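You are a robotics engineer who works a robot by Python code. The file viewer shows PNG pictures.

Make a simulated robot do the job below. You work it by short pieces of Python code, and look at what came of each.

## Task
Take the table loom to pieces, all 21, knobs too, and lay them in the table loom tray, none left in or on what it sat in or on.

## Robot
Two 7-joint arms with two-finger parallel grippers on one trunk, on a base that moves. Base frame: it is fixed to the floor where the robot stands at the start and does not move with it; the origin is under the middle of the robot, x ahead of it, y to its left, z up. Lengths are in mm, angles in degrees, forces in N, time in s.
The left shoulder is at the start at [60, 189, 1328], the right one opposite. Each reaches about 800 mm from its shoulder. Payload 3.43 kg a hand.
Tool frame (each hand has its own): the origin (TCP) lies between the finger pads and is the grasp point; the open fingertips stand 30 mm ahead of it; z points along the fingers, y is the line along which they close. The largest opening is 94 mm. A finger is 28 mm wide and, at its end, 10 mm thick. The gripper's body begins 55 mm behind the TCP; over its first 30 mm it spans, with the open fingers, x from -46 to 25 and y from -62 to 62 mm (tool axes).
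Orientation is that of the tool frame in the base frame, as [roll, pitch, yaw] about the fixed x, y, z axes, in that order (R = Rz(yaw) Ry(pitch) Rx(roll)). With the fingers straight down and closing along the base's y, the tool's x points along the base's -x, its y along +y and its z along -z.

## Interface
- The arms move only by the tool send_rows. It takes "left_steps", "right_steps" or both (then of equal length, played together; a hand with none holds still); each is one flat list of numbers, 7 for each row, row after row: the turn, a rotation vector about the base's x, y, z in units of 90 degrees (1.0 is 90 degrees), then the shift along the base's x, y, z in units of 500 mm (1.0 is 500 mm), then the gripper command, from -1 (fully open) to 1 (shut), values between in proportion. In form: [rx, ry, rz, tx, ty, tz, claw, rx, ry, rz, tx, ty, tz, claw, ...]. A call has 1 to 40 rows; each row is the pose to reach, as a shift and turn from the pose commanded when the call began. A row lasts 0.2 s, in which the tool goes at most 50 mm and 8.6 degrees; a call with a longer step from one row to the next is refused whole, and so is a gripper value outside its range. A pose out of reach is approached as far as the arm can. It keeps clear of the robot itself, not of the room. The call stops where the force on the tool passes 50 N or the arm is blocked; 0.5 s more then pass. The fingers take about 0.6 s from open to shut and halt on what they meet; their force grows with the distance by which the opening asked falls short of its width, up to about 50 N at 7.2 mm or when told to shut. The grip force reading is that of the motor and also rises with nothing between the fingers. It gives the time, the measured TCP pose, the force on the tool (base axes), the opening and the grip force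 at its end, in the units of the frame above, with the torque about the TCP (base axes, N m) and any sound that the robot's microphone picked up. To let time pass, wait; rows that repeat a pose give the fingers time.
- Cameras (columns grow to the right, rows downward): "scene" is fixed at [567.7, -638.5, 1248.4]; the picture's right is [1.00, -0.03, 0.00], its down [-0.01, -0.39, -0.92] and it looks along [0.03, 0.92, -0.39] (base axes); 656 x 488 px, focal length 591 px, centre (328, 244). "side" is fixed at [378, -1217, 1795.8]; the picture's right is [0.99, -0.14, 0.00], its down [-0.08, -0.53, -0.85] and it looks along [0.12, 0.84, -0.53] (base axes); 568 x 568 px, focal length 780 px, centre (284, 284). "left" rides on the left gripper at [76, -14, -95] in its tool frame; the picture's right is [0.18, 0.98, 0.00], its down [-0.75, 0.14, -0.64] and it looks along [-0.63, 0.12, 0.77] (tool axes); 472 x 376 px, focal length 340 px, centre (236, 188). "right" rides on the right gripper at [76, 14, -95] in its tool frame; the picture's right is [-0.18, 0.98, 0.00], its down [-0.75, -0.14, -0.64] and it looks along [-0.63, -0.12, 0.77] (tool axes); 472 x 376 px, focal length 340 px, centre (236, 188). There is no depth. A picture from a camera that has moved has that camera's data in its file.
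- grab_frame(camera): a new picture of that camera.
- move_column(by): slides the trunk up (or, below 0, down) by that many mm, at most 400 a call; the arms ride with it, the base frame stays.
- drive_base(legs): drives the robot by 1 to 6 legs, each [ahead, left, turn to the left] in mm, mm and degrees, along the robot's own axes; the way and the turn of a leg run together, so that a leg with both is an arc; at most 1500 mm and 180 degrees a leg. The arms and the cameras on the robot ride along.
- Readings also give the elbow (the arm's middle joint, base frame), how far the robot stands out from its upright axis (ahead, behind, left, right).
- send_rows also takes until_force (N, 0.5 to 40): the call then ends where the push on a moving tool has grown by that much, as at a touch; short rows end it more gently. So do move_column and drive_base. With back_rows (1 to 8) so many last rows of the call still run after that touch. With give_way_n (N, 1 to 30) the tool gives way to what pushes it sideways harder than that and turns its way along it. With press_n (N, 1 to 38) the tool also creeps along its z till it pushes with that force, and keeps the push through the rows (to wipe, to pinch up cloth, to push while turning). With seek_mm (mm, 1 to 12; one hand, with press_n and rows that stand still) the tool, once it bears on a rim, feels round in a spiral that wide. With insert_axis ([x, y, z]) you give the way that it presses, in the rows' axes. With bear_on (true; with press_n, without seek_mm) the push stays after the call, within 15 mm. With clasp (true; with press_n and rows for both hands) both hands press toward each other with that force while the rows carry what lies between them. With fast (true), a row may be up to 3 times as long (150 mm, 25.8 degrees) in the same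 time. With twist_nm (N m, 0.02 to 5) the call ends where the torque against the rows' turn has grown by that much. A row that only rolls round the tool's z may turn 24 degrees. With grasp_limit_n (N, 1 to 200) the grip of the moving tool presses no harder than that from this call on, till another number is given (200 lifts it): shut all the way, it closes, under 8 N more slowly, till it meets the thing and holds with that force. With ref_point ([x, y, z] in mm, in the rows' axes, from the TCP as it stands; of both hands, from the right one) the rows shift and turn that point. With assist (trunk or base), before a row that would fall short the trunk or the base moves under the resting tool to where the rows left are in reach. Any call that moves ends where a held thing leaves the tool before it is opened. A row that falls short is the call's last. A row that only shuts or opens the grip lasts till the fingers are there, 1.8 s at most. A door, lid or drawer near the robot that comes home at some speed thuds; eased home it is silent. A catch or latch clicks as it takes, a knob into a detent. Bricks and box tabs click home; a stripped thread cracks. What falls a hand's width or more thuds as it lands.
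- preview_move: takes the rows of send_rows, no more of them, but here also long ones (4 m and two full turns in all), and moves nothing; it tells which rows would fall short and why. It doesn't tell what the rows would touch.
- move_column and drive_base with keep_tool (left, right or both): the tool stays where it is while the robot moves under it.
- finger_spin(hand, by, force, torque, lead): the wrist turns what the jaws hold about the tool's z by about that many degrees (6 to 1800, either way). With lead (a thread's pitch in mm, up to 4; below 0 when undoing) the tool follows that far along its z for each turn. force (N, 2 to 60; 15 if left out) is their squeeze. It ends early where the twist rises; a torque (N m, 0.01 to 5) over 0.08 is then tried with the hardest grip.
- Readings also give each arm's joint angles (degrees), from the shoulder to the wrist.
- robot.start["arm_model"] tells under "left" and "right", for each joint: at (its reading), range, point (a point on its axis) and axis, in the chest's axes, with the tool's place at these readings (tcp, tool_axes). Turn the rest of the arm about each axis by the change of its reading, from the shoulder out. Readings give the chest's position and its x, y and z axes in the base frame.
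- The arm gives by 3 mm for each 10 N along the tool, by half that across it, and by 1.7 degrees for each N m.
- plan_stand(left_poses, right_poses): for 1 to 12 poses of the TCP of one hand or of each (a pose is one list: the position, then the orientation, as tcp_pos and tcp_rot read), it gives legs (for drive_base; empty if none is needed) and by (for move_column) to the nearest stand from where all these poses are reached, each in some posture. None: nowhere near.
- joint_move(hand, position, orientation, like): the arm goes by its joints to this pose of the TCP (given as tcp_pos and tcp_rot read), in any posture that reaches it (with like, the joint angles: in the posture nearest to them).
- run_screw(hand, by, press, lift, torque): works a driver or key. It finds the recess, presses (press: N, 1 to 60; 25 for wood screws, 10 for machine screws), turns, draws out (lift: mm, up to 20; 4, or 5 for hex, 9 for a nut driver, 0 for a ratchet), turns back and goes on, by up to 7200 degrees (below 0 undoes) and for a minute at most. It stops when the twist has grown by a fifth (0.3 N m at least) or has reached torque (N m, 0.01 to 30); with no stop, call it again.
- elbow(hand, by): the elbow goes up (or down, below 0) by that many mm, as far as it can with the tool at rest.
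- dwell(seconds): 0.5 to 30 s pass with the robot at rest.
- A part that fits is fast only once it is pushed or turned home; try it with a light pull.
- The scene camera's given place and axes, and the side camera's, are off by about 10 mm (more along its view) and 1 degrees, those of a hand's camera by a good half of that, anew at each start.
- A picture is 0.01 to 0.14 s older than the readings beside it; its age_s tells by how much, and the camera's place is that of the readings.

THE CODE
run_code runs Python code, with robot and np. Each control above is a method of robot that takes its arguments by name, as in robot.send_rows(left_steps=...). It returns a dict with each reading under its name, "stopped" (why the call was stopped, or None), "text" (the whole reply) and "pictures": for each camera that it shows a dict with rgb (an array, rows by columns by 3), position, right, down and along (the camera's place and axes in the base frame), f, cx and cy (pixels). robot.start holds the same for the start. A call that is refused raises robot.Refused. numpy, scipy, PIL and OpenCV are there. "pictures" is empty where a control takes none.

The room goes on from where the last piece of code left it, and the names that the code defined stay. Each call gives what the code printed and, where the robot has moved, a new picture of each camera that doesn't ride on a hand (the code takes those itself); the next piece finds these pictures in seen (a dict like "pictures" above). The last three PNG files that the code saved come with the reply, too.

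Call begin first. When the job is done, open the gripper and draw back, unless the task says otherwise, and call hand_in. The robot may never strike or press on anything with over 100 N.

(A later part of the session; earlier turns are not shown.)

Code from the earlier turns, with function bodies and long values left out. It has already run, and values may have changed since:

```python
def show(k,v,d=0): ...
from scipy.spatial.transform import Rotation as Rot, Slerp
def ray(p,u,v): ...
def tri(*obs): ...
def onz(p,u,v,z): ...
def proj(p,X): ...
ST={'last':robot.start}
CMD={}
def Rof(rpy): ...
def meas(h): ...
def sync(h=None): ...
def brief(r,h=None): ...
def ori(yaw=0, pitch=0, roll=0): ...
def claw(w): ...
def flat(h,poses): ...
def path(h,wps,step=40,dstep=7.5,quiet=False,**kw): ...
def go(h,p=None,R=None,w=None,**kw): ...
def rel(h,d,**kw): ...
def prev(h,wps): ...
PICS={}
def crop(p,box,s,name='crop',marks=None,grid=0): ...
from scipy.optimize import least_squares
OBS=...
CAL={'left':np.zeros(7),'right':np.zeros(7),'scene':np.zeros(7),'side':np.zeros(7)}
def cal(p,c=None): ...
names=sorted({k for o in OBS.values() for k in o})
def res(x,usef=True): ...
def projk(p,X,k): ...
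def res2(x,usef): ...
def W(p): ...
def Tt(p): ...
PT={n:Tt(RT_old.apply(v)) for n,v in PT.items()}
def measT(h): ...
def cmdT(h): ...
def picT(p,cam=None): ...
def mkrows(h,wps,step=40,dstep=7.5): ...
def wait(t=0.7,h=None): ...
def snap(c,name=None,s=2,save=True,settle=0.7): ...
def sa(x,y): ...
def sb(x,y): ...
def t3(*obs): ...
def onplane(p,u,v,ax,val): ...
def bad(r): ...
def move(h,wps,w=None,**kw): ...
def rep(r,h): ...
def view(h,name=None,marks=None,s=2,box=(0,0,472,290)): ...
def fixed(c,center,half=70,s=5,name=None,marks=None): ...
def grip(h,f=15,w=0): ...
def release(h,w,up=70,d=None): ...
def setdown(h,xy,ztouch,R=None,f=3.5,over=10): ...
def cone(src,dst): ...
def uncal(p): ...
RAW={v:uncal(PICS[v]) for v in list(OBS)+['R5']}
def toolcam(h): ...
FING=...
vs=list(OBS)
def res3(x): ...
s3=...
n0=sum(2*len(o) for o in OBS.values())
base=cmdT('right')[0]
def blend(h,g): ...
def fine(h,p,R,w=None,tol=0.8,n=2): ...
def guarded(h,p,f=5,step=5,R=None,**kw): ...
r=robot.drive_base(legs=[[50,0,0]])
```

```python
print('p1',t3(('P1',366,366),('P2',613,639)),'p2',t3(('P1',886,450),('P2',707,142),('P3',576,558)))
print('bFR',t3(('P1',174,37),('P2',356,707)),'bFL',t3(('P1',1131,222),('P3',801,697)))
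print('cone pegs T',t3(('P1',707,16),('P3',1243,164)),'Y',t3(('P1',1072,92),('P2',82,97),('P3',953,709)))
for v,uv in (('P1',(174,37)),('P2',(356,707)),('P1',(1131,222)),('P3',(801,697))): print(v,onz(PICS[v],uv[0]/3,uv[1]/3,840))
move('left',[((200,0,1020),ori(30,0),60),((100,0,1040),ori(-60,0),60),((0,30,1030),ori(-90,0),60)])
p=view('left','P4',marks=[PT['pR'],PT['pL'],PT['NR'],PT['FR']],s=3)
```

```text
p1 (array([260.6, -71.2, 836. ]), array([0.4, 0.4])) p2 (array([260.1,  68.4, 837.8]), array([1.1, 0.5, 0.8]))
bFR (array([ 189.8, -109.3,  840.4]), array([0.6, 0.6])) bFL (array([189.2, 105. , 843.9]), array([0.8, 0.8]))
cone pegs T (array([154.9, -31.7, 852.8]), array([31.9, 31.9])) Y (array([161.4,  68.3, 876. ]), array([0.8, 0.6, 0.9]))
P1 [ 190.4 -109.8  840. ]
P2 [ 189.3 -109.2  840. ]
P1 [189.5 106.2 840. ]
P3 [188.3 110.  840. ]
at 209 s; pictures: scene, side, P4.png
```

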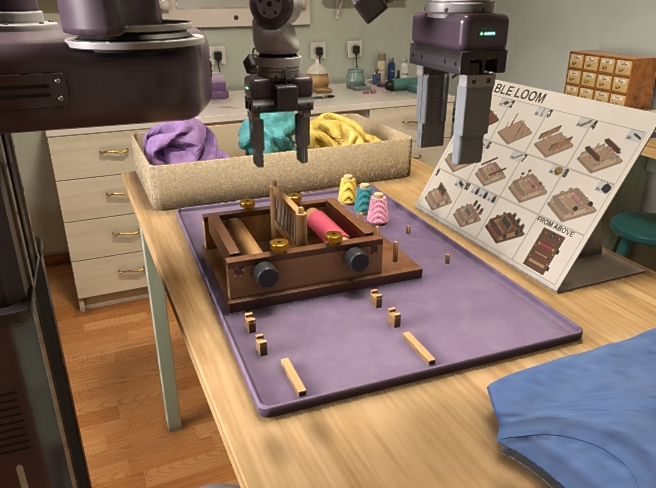

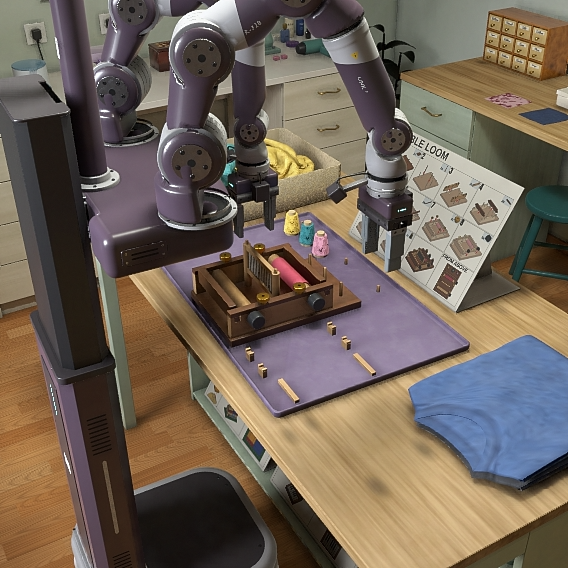

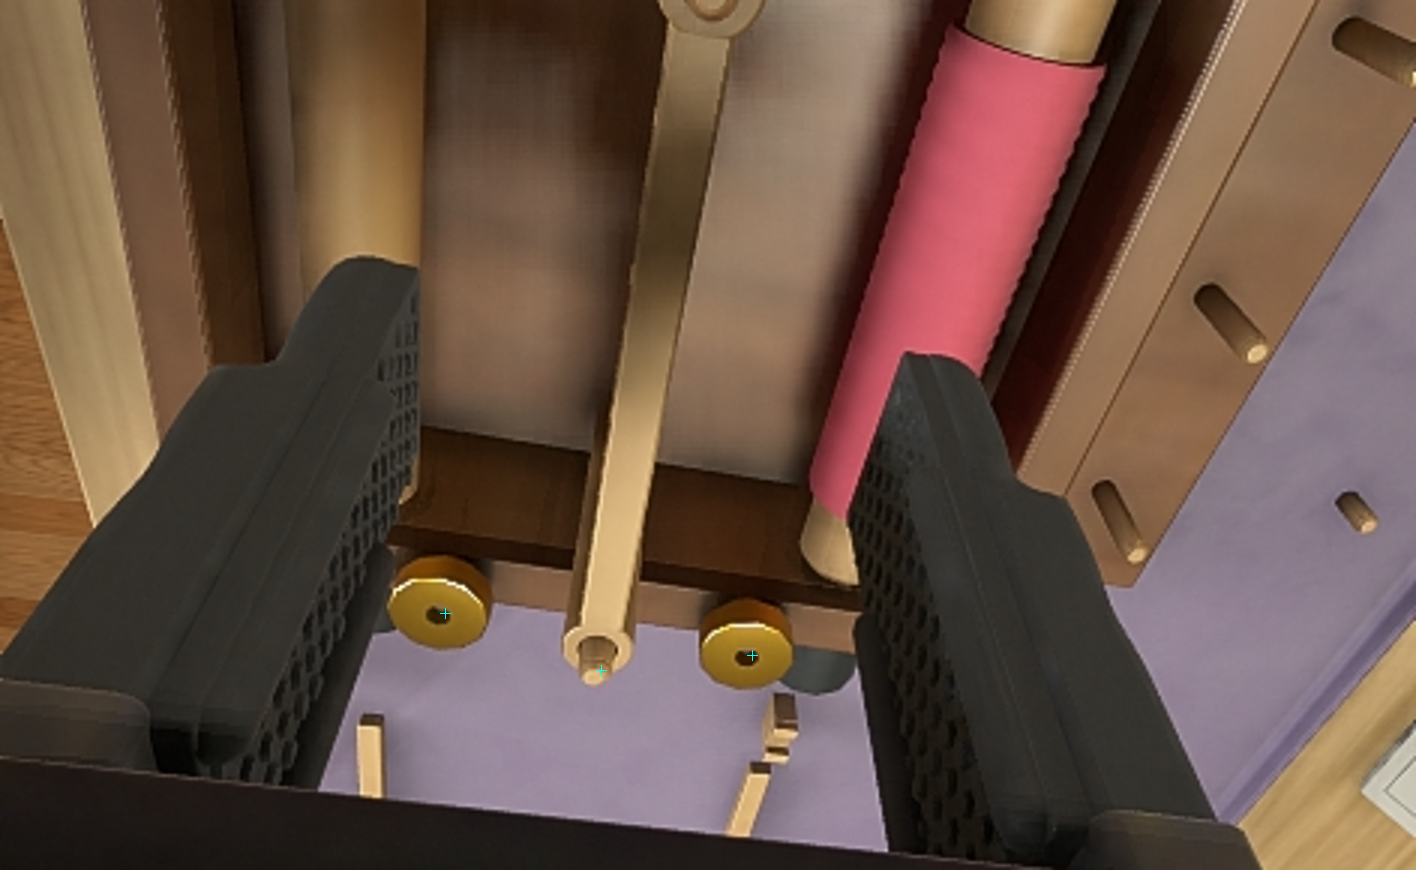

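```python
move('left',[((-0.3,0,1000),ori(-90,0),30)])
fine('left',(-0.3,0,990),ori(-90))
r=guarded('left',(-0.3,0,962),4);assert not bad(r)
fine('left',(-0.3,0,962),ori(-90),n=1)
w=grip('left',25)
PICK=measT('left');print(cmdT('left')[0])
r=guarded('left',cmdT('left')[0]+[0,0,25],6,step=3)
wait(1,'left')
view('left');fixed('side',(0,0,920),half=70,s=6)
```

```text
L [ -0.4  -0.8 989.4] rpy [  0.2   0.  -89.9] F [-0.1  0.1  0.6] T [0.02, -0.03, 0.04] w 30.5 gf 0.0 t 212.8  
L [  0.4   0.  961.9] rpy [  0.2   0.  -89.9] F [-0.1 -0.4  0.3] T [0.04, 0.02, 0.01] w 30.5 gf 0.1 t 214.9  
L [ -1.   -1.3 962.9] rpy [ -0.3   0.1 -89.9] F [-0.3  0.1  0.4] T [-0.02, 0.02, -0.01] w 30.5 gf 0.0 t 216.6  
L [  0.1  -0.4 964.5] rpy [ -0.2  -0.  -90. ] F [ 2.9 -0.3 -0.7] T [-0.06, -0.02, -0.01] w 8.9 gf 32.1 t 218.8  
[ -0.7  -0.7 962.5]
L [ -0.3  -2.4 987. ] rpy [ -0.1   0.  -90. ] F [2.8 1.3 0. ] T [0.05, -0.08, -0.01] w 8.9 gf 33.1 t 221.1  
L [ -0.3  -2.4 987.2] rpy [ -0.1   0.  -90. ] F [ 3.1  0.7 -1.3] T [0.01, -0.09, -0.02] w 8.9 gf 32.9 t 222.1
at 223 s; pictures: scene, side, left.png, side.png
```

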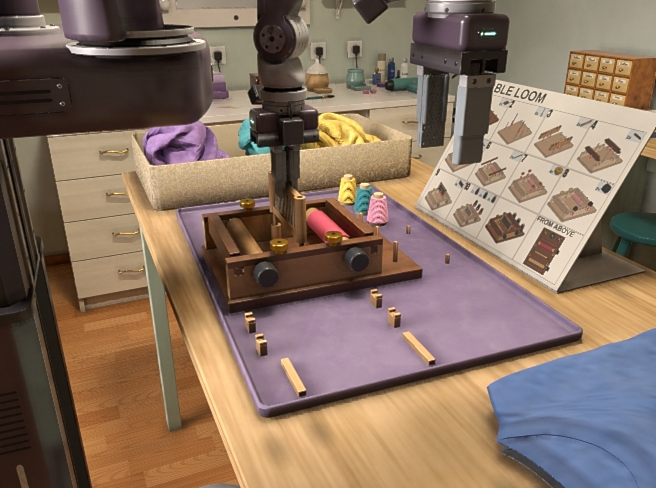

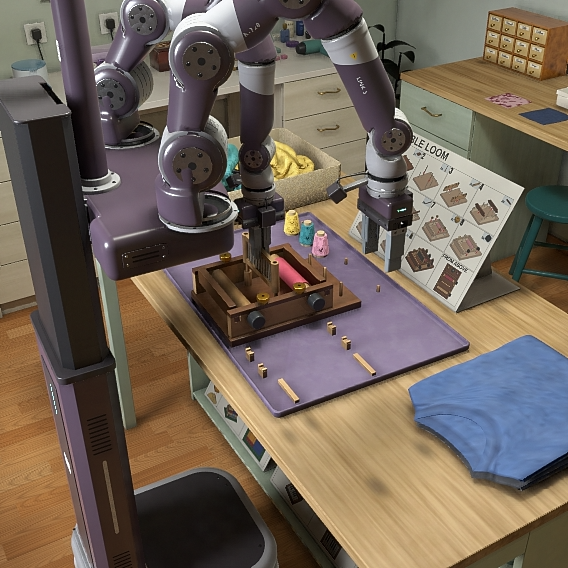

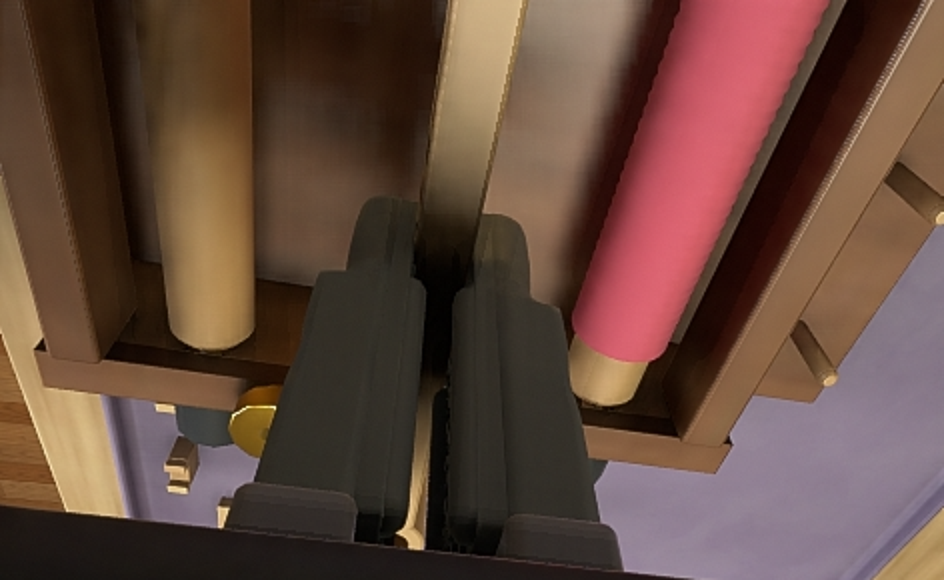

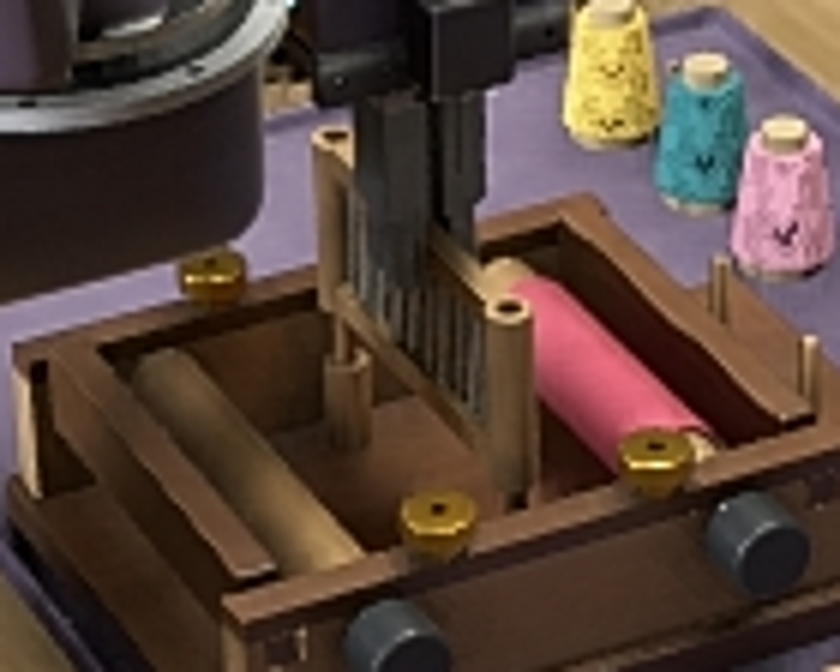

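```python
print('foot top',onplane(PICS['side'],int(proj(PICS['side'],(0,0,920))[0])-70+346/6,int(proj(PICS['side'],(0,0,920))[1])-56+360/6,1,70))
r=guarded('left',cmdT('left')[0]+[1.0,0.3,10],6,step=2);assert not bad(r)
wait(0.5,'left');REED0=cmdT('left')[0].copy();print(REED0)
r=guarded('left',cmdT('left')[0]+[0,0,65],6,step=3)
wait(1,'left')
fixed('scene',(0,0,960),half=70,s=6);fixed('side',(0,0,950),half=70,s=6)
```

```text
foot top [  0.   70.  874.5]
L [  0.7  -1.2 996.1] rpy [ -0.2  -0.  -90. ] F [ 2.3 -1.1 -1.2] T [-0.03, -0.12, -0.04] w 8.9 gf 32.7 t 224.3  
L [  0.6  -1.1 996.4] rpy [ -0.1   0.  -90. ] F [ 1.8 -0.6 -1.5] T [-0.04, -0.08, -0.01] w 8.9 gf 33.0 t 224.8  
[  0.3  -0.4 997.5]
L [   0.     0.1 1060.8] rpy [ -0.2   0.1 -90. ] F [ 0.6 -0.5 -0.8] T [-0.02, 0.01, -0.03] w 8.9 gf 33.0 t 229.7  
L [   0.     0.1 1061.2] rpy [  0.2  -0.3 -89.9] F [-0.6  0.  -1.2] T [-0.0, -0.01, -0.04] w 8.9 gf 33.2 t 230.7
at 231 s; pictures: scene, side, scene.png, side.png
```

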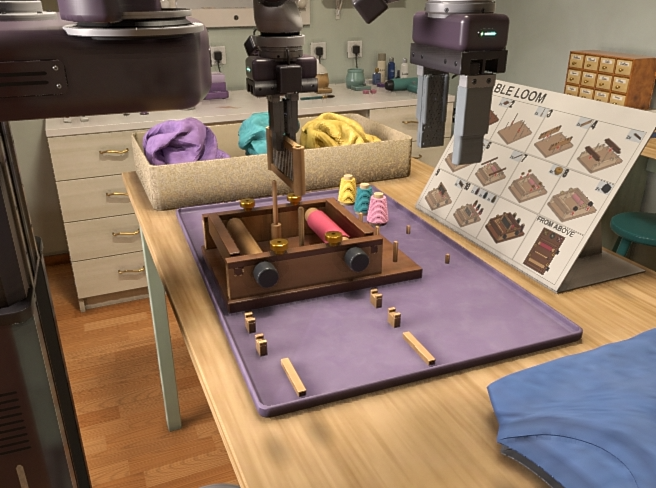

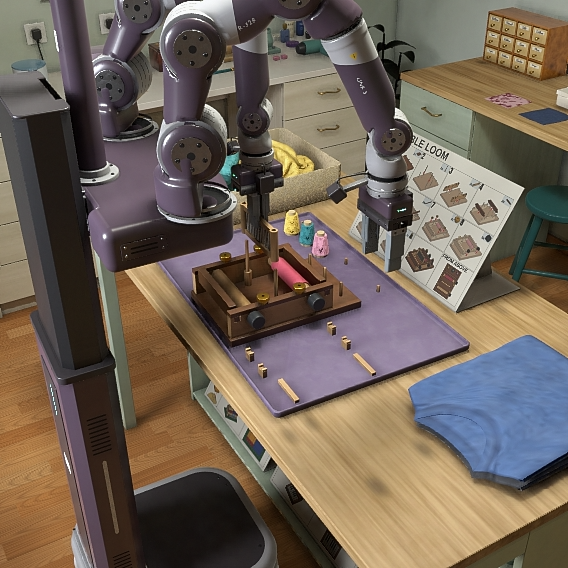

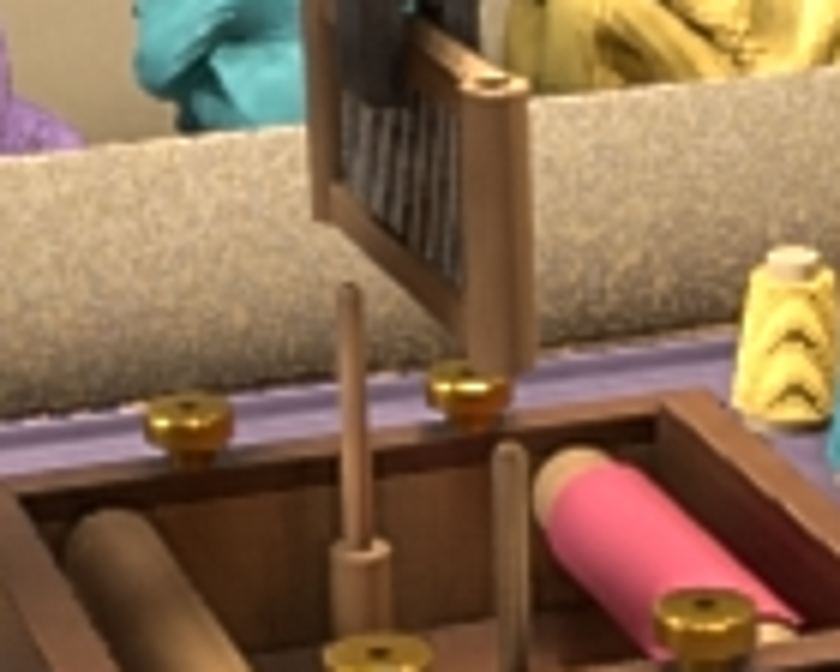

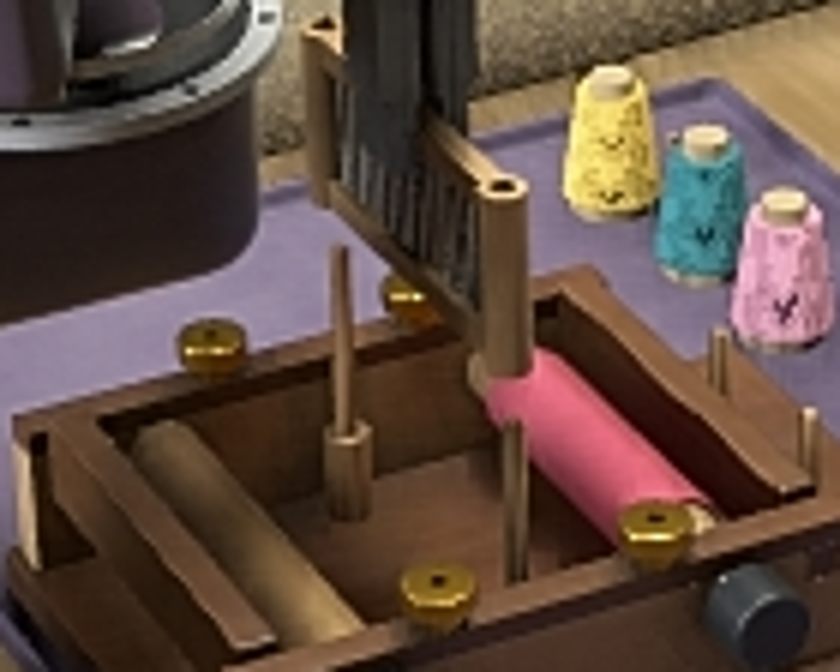

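```python
move('left',[((120,0,1060),ori(-90)),((240,0,1000),ori(-90)),((260.4,-0.9,945),ori(-90))],step=25)
fine('left',(260.4,-0.9,931),ori(-90),n=3)
fixed('scene',(260,0,850),half=50,s=9);fixed('side',(260,0,850),half=40,s=10)
```

```text
L [260.1  -1.2 931.3] rpy [  0.    0.1 -90.1] F [-0.6 -0.4 -0.1] T [-0.03, 0.02, 0.04] w 8.9 gf 33.2 t 238.5
at 239 s; pictures: scene, side, scene.png, side.png
```

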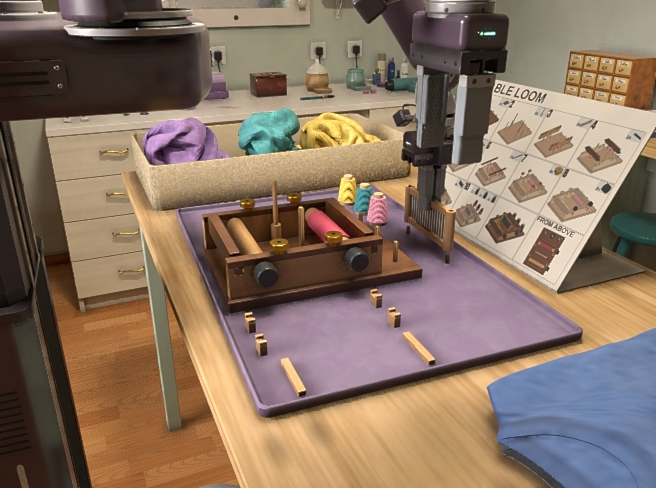

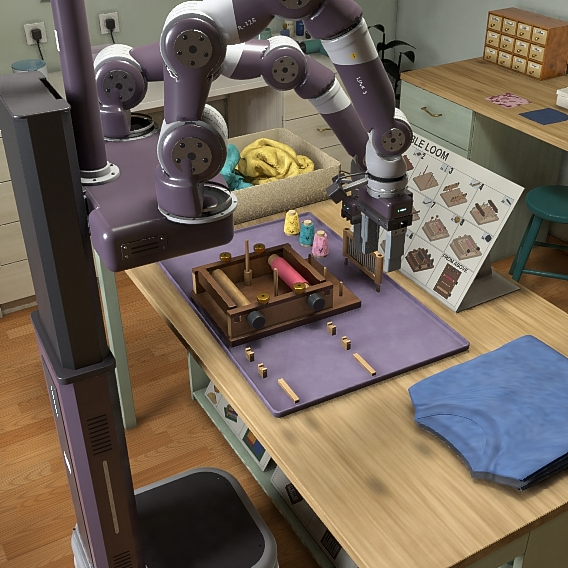

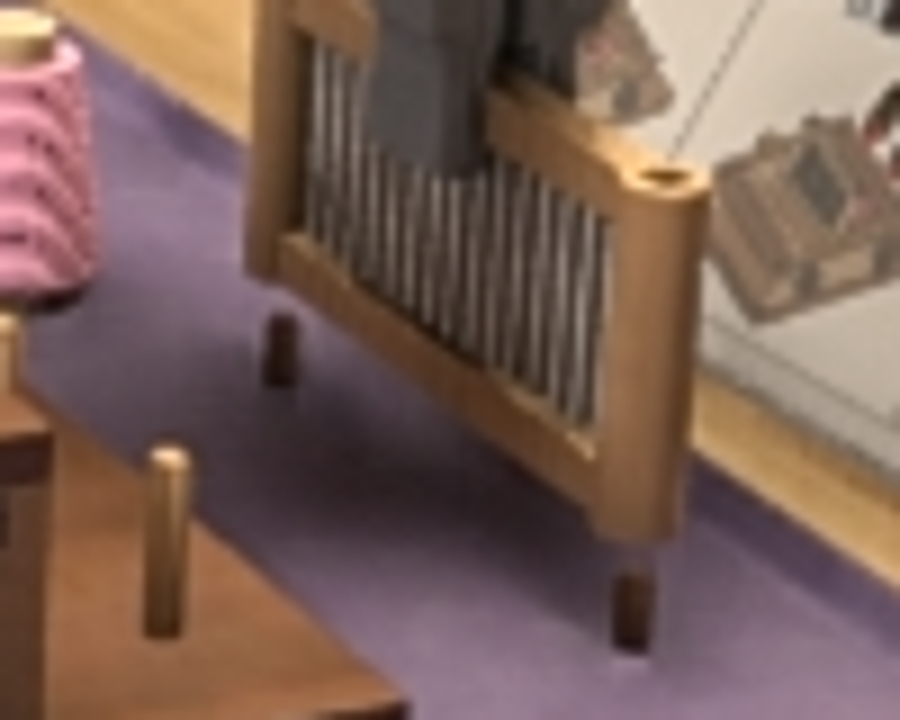

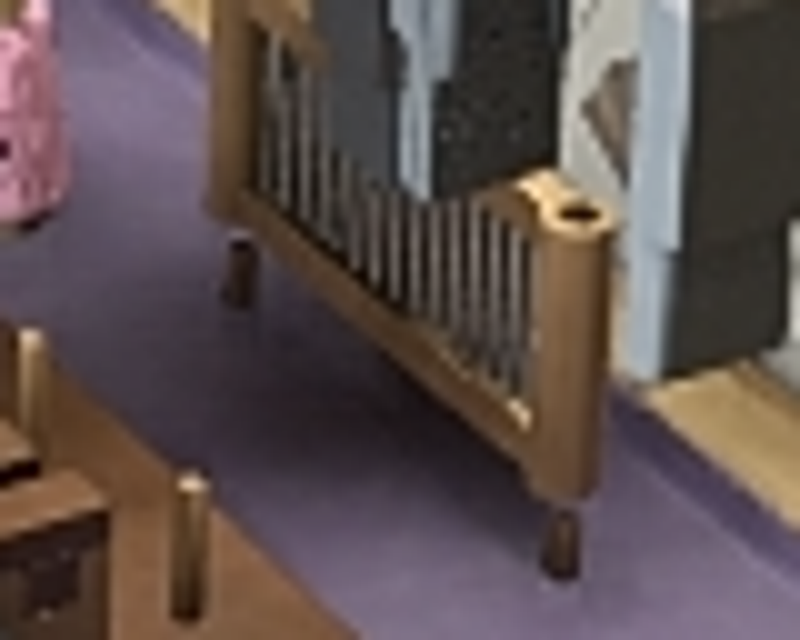

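```python
r=guarded('left',(260.4,-0.9,898),4,step=1.5)
wait(0.5,'left')
fixed('scene',(260,0,850),half=50,s=9)
```

```text
L [261.   -1.  906.4] rpy [ -0.1   0.1 -90.1] F [-1.  -1.3 -0.3] T [-0.01, 0.09, -0.01] w 8.9 gf 32.6 t 243.1 STOP:stopped in row 20 (left hand): the force on the tool changed by as much as was asked 
L [260.4  -1.1 906.4] rpy [  0.1   0.1 -90.1] F [0.9 0.4 0.1] T [0.01, -0.08, -0.02] w 8.9 gf 33.4 t 243.6
at 244 s; pictures: scene, side, scene.png
```

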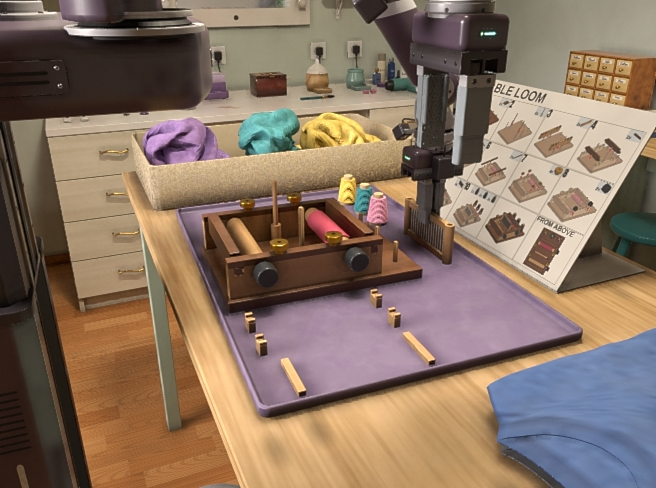

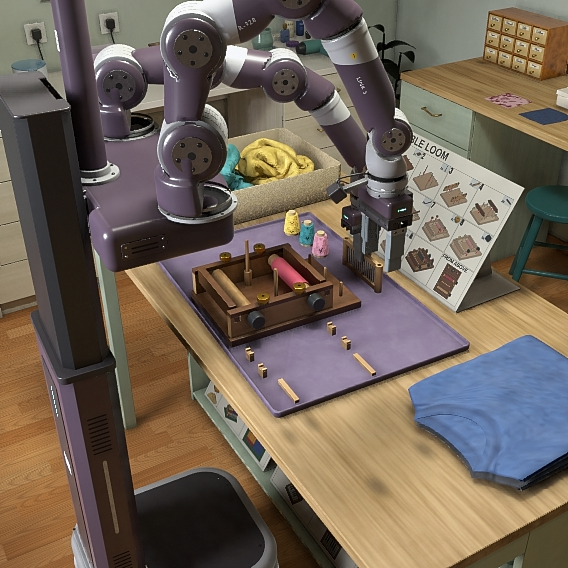

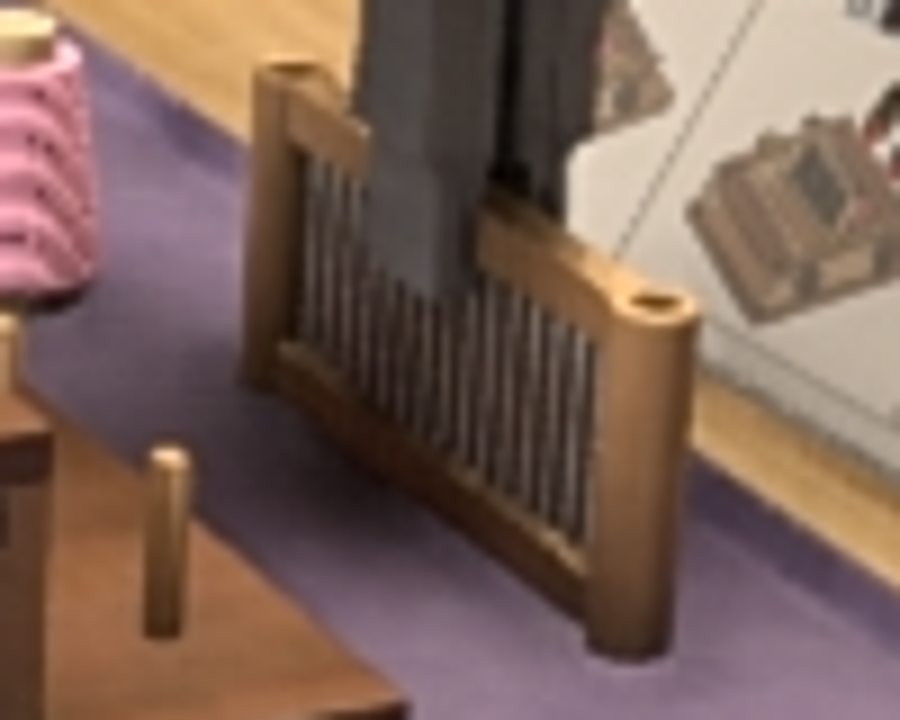

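```python
release('left',36,up=90)
move('left',[((120,100,1060),ori(-90),40),((60,200,1080),ori(-90),40)])
r=robot.drive_base(legs=[[-90,0,0]]);ST['last']=r;wait(1);sync();print(Tt(ST['last']['chest position']))
print('far beam R end near/far',t3(('L2',484,668),('L3',897,666),('R2',650,641),('R3',413,396)),t3(('L2',484,697),('L3',936,672),('R2',650,672),('R3',365,393)))
print('far beam L end',t3(('L2',931,670),('L3',1082,182),('L5',361,734)),t3(('L2',928,700),('L3',1123,191),('L5',319,734)))
print('near beam R end',t3(('L2',450,27),('L3',288,568),('L5',1044,285)),t3(('L2',449,78),('L3',333,573),('L5',993,282)))
def tang(p,u,v,ax=1):
    # plane through the camera containing pixel ray and axis ax -> 2D line in the other two coords
    o,d=ray(p,u/3,v/3);k=[i for i in range(3) if i!=ax];n=np.array([-d[k[1]],d[k[0]]]);n/=np.linalg.norm(n);return n,n@o[k]
def circ(obs,x0,ax=1):
    L=[tang(PICS[v],a,b,ax) for v,a,b in obs]
    s=least_squares(lambda x:[abs(n@x[:2]-c)-x[2] for n,c in L],x0);return s.x,s.fun
print('knobF',circ([('L5',346,100),('L5',465,110),('R3',457,260),('R3',564,270),('L1',380,175),('L1',380,273),('R2',560,492),('R2',565,575),('L2',395,606)],[70,877,16]))
print('knobN',circ([('L5',842,140),('L5',952,140),('R3',922,290),('L2',350,121),('L2',350,221),('R2',550,64),('R2',550,170)],[-70,877,16]))
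print('rollerN',circ([('L2',700,143),('L2',700,233),('R2',900,85),('R2',900,182),('L3',410,330),('L3',503,330),('R4',460,200),('R4',551,200)],[-70,877,14]))
print('rollerF',circ([('L1',720,186),('L1',720,293),('L2',700,527),('L2',700,615),('L5',382,500),('L5',490,500),('R4',910,200),('R4',1027,200)],[70,877,17]))
for v,uv in (('L5',(403,62)),('L5',(408,158)),('R3',(510,216)),('R3',(512,316))): print(v,onz(PICS[v],uv[0]/3,uv[1]/3,893),onz(PICS[v],uv[0]/3,uv[1]/3,861))
```

```text
L [261.   -1.  906.8] rpy [  0.    0.2 -90.1] F [-0.4 -0.4  0.8] T [0.04, 0.03, 0.01] w 35.9 gf 0.1 t 244.6  
L [259.3  -0.8 996. ] rpy [  0.1   0.1 -90.1] F [-0.4  0.3 -0.1] T [-0.02, -0.02, 0.01] w 35.9 gf 0.0 t 247.4  
[-360.1  -22.  1328.4]
far beam R end near/far (array([ 99.5, -83.9, 903.5]), array([0.8, 1.7, 1.4, 0.5])) (array([113.8, -84.1, 902.4]), array([0.3, 0.8, 0.7, 0.2]))
far beam L end (array([ 97.4,  85.1, 904.5]), array([0.8, 0.8, 0.2])) (array([111. ,  85.5, 904.2]), array([1. , 1.9, 1.1]))
near beam R end (array([-112.1,  -83.4,  904.9]), array([0.6, 0.2, 0.5])) (array([-98.3, -83.8, 903.1]), array([0.6, 0.3, 0.5]))
knobF (array([ 72.1, 876.8,  15.7]), array([-0. ,  1.1,  0.8, -0.5,  0.3, -0.3, -0.9,  0.2, -0.6]))
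knobN (array([-69.1, 877.8,  15.5]), array([-0.4,  0.9,  1.1, -0.3, -0.7, -0.6, -0.1]))
rollerN (array([-68.9, 875.3,  14. ]), array([-0.1,  0.2, -0.6,  0.4,  2.3, -1.8, -1.6,  1.2]))
rollerF (array([ 72.3, 875. ,  17.4]), array([ 0.2, -0.1, -0.3, -0.1, -0.3,  1.3, -1.2,  0.6]))
L5 [  68.  -130.4  893. ] [  75.  -128.5  861. ]
L5 [  68.5 -106.5  893. ] [  75.6 -102.1  861. ]
R3 [  68.9 -135.1  893. ] [  75.3 -127.5  861. ]
R3 [  70.1 -106.4  893. ] [ 76.6 -95.6 861. ]
at 252 s; pictures: scene, side
```

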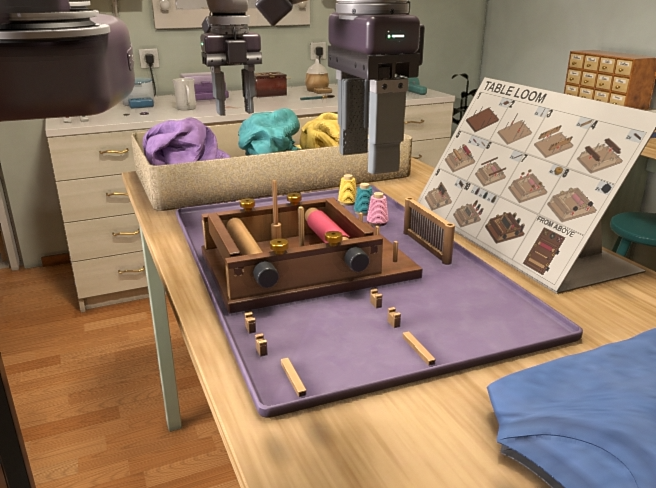

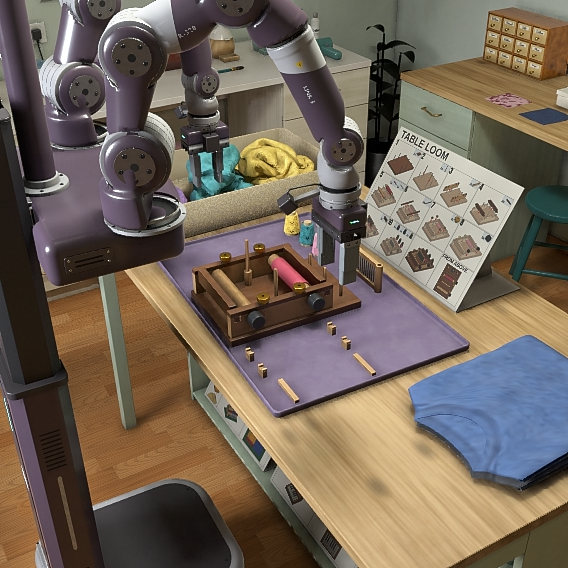

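```python
RK=ori(-90,-55)
prev('right',[((30,-280,1020),ori(-90,0),50),((71.5,-220,960),RK),((71.5,-142,884),RK),((71.5,-190,884),RK),((71.5,-200,960),RK),((100,-220,960),ori(-90,0)),((150,-200,960),ori(0,35)),((170,-200,860),ori(0,35))])
prev('right',[((30,-280,1020),ori(-90,0),50),((-69.5,-220,960),RK),((-69.5,-142,884),RK),((-69.5,-190,884),RK)])
```

```text
right hand would fall short: row 8, 9, 10, 11, 12 (row 8: joint 6 at its end (1 is at the shoulder); short by 10.0 mm and 5.0 degrees; another posture of the arm reaches the last pose; with assist the robot looks for a place from which the rows are in reach)
every row is in reach
at 252 s; pictures: scene, side
```

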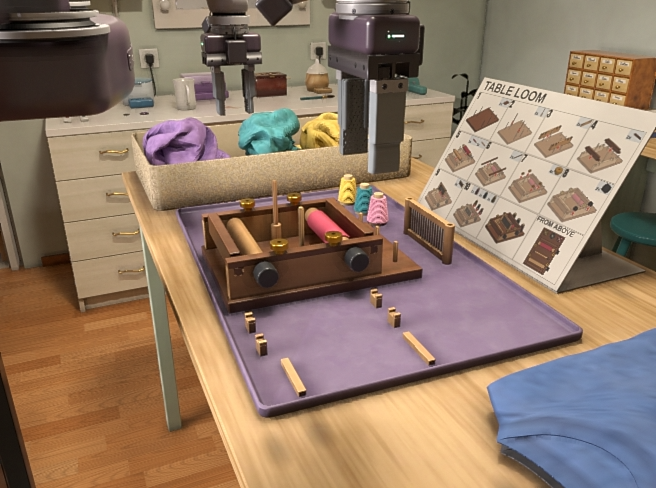

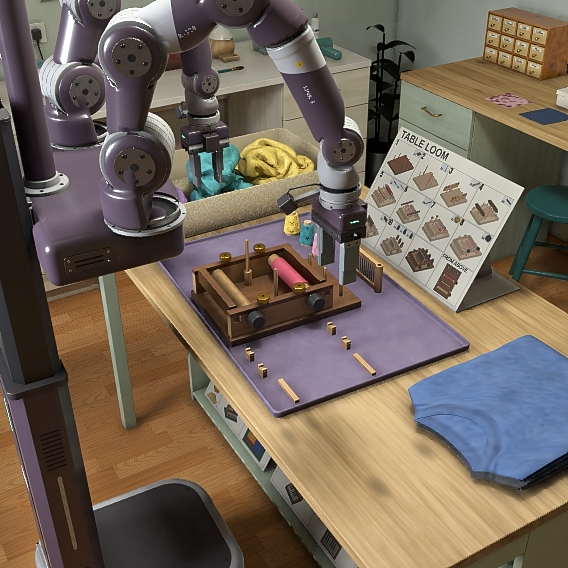

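```python
def knobpose(u,a,inner=-106.5,gap=2.5,zc=876.5):
    R=ori(-90,-a);c=R.apply([14,0,30]);return np.array([u,inner-gap,zc+2])-c,R
for a in (50,45,42):
    p,R=knobpose(71.5,a);print(a,p)
    prev('right',[((30,-280,1020),ori(-90,0),50),(p+[0,-50,70],R),(p,R),(p+[0,-40,0],R),(p+[0,-40,70],R),((100,-220,960),ori(-90,0)),((200,-200,960),ori(0,90-a)),((250,-180,858),ori(0,90-a))])
prev('left',[((105.5,30,1000),ori(-90)),((105.5,30,922),ori(-90))])
```

```text
50 [  71.5 -141.   887.1]
every row is in reach
45 [  71.5 -140.1  889.8]
right hand would fall short: row 19, 20 (row 19: joint 3, 5 at its end (1 is at the shoulder); short by 3.0 mm and 4.0 degrees; another posture of the arm reaches the last pose; with assist the robot looks for a place from which the rows are in reach)
42 [  71.5 -139.5  891.4]
right hand would fall short: row 19, 20 (row 19: joint 3, 5, 7 at its end (1 is at the shoulder); short by 7.0 mm and 6.0 degrees; another posture of the arm reaches the last pose; with assist the robot looks for a place from which the rows are in reach)
every row is in reach
at 252 s; pictures: scene, side
```

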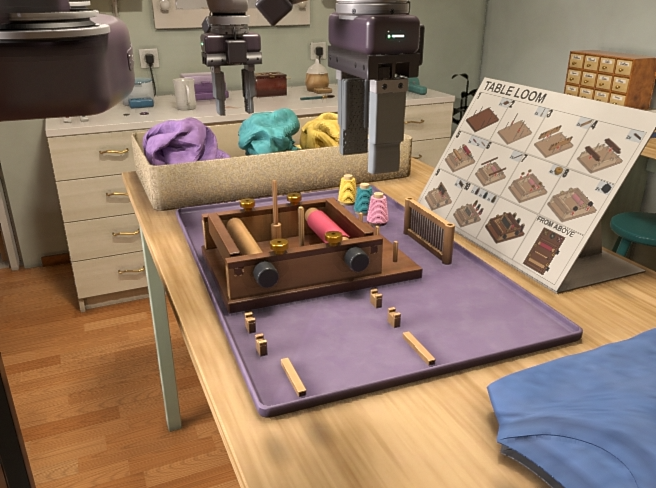

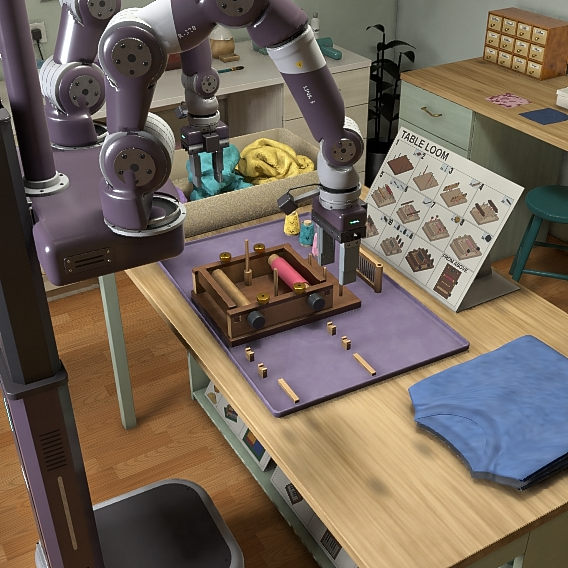

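```python
move('left',[((105.5,100,1050),ori(-90),24),((105.5,35,1000),ori(-90),24)])
fine('left',(105.5,35,960),ori(-90),n=1)
view('left',marks=[(98.5,v,904) for v in(-60,-30,0,30,60)]+[(112.5,v,904) for v in(-60,-30,0,30,60)])
pk,RK=knobpose(71.5,50)
move('right',[((30,-280,1020),ori(-90,0),46),(pk+[0,-50,70],RK),(pk+[0,-25,25],RK)])
fine('right',pk+[0,-25,25],RK,n=1)
view('right',marks=[(71.5,-130,876.5),(71.5,-130,892),(71.5,-106.5,892),(56,-130,876.5),(87,-130,876.5),PT['FR']],s=3)
```

```text
L [107.9  36.2 958.7] rpy [ -0.1   0.  -90. ] F [-0.2  1.1  0.1] T [-0.03, 0.0, -0.01] w 23.6 gf 0.1 t 256.2  
R [  71.3 -165.3  911.9] rpy [  0.3  50.  -89.8] F [ 0.6 -0.2  0.2] T [0.0, 0.01, 0.01] w 45.9 gf 0.1 t 263.5
at 264 s; pictures: scene, side, left.png, right.png
```

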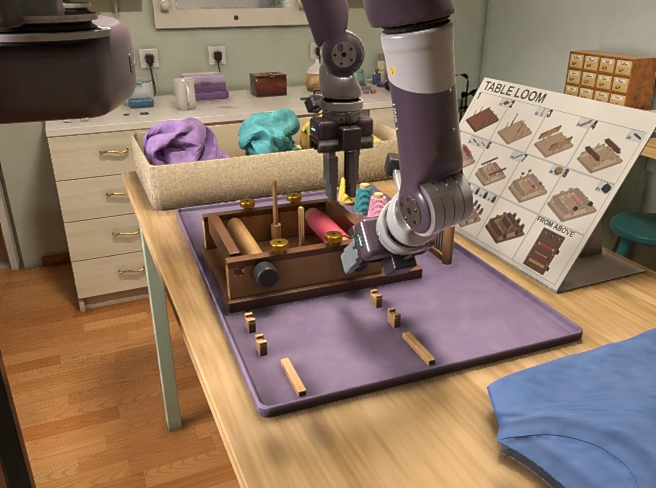

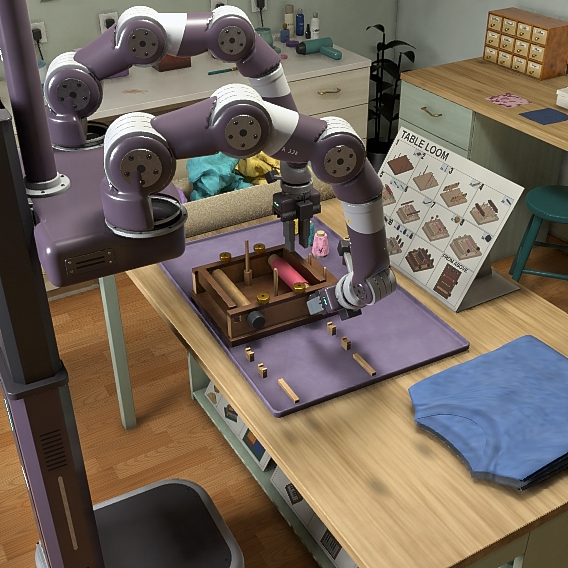

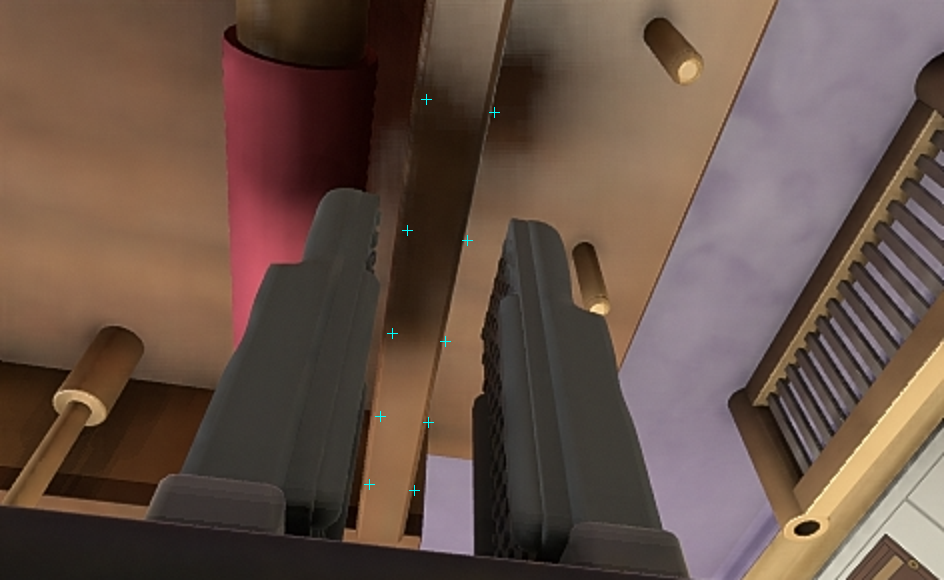

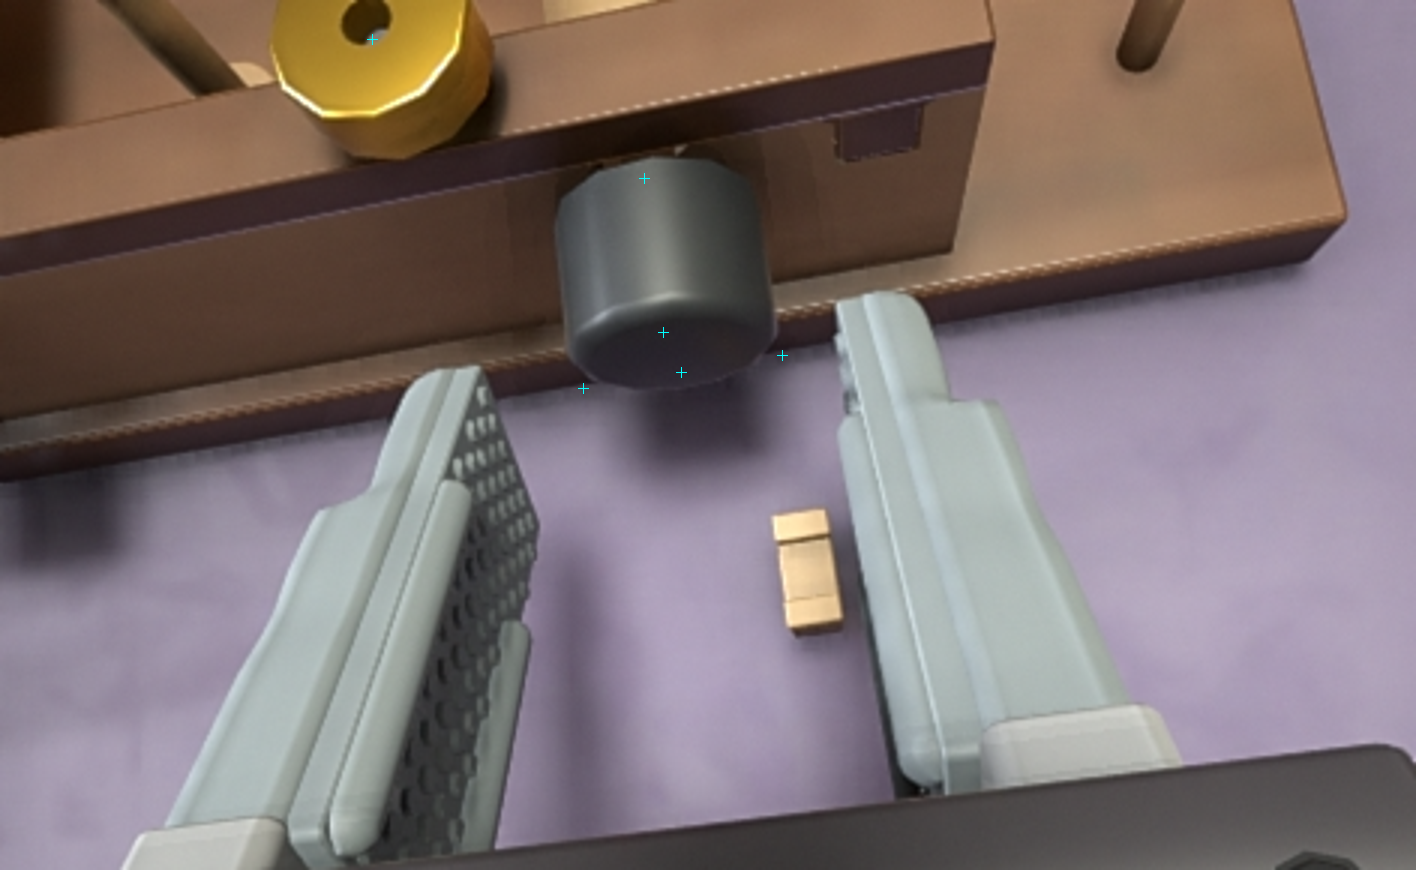

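```python
def offs(p,prs,s=3,zw=0.3):
    f=lambda d:np.r_[np.concatenate([proj(p,np.array(X)+d)-np.array(uv)/s for X,uv in prs]),d[2]*zw]
    r=least_squares(f,np.zeros(3));return r.x,r.fun
print(offs(PICS['right'],[(PT['FR'],(366,19)),(PT['FRo'],(993,43)),(PT['bFR'],(1346,215)),((120,-102,840),(952,250)),(PT['cF1'],(808,571))]))
p=PICS['right'];tp,tR=p['tool'];q=uncal(p);print(tR.inv().apply(q['position']-tp))
for x,y in ((485,368),(538,528),(838,302)): pass
print([ (proj(p,tp+tR.apply([x,y,30]))*3) for x,y in((13.5,-23),(-13.5,-23),(13.5,23))])
```

```text
(array([-0.2,  0.6,  1.6]), array([-0.4,  2.5,  0.1, -2.3,  0.6,  0.5, -1.3,  0.1,  1.2, -1.1,  0.5]))
[ 74.6  14.3 -94.9]
[array([477.4, 356.1]), array([537.6, 519.3]), array([831.1, 294.1])]
at 264 s; pictures: none, as the robot has not moved
```

```python
fine('left',(104.8,35,945),ori(-90),n=2)
r=guarded('left',(104.8,35,926),4,step=3);assert not bad(r)
grip('left',35)
pk,RK=knobpose(70,50,inner=-105,zc=877)
r=guarded('right',pk+[0,-12,4],4,step=4);assert not bad(r)
fine('right',pk+[0,-12,2],RK,n=2)
r=guarded('right',pk,4,step=2);assert not bad(r)
grip('right',30);rep(ST['last'],'left')
view('right',s=3)
```

```text
L [104.4  35.6 945.9] rpy [  0.1  -0.2 -90. ] F [ 0.5 -0.5 -0.4] T [-0.02, -0.0, 0.05] w 23.6 gf 0.0 t 266.5  
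L [104.4  36.2 925.5] rpy [  0.2  -0.2 -90. ] F [ 1.4 -0.   1.6] T [0.03, -0.02, 0.01] w 23.5 gf 0.1 t 268.3  
L [103.8  35.1 926.4] rpy [  0.7  -0.1 -89.9] F [ 2.3  0.4 -0.1] T [-0.02, -0.09, -0.03] w 14.9 gf 30.3 t 269.4  
R [  71.  -152.9  890.3] rpy [  0.2  50.  -89.8] F [-0.7  0.1  0.3] T [0.02, 0.0, -0.02] w 45.9 gf 0.1 t 271.3  
R [  69.2 -151.4  890.3] rpy [  0.2  50.  -89.8] F [-0.2  0.2 -0.2] T [-0.01, 0.01, 0.01] w 45.9 gf 0.0 t 273.8  
R [  69.7 -139.1  886.7] rpy [  0.2  49.8 -89.6] F [ 0.1 -0.4  0.1] T [0.0, 0.01, 0.0] w 45.9 gf 0.0 t 275.7  
R [  69.5 -138.8  886.6] rpy [ -0.1  50.  -90. ] F [ 2.4  0.5 -0.3] T [0.04, 0.02, -0.06] w 30.5 gf 27.7 t 277.2  
L [103.8  35.3 926.3] rpy [  0.6  -0.1 -89.9] F [ 2.4  0.8 -0.1] T [0.07, -0.08, -0.01] w 14.9 gf 30.3 t 277.2
at 278 s; pictures: scene, side, right.png
```

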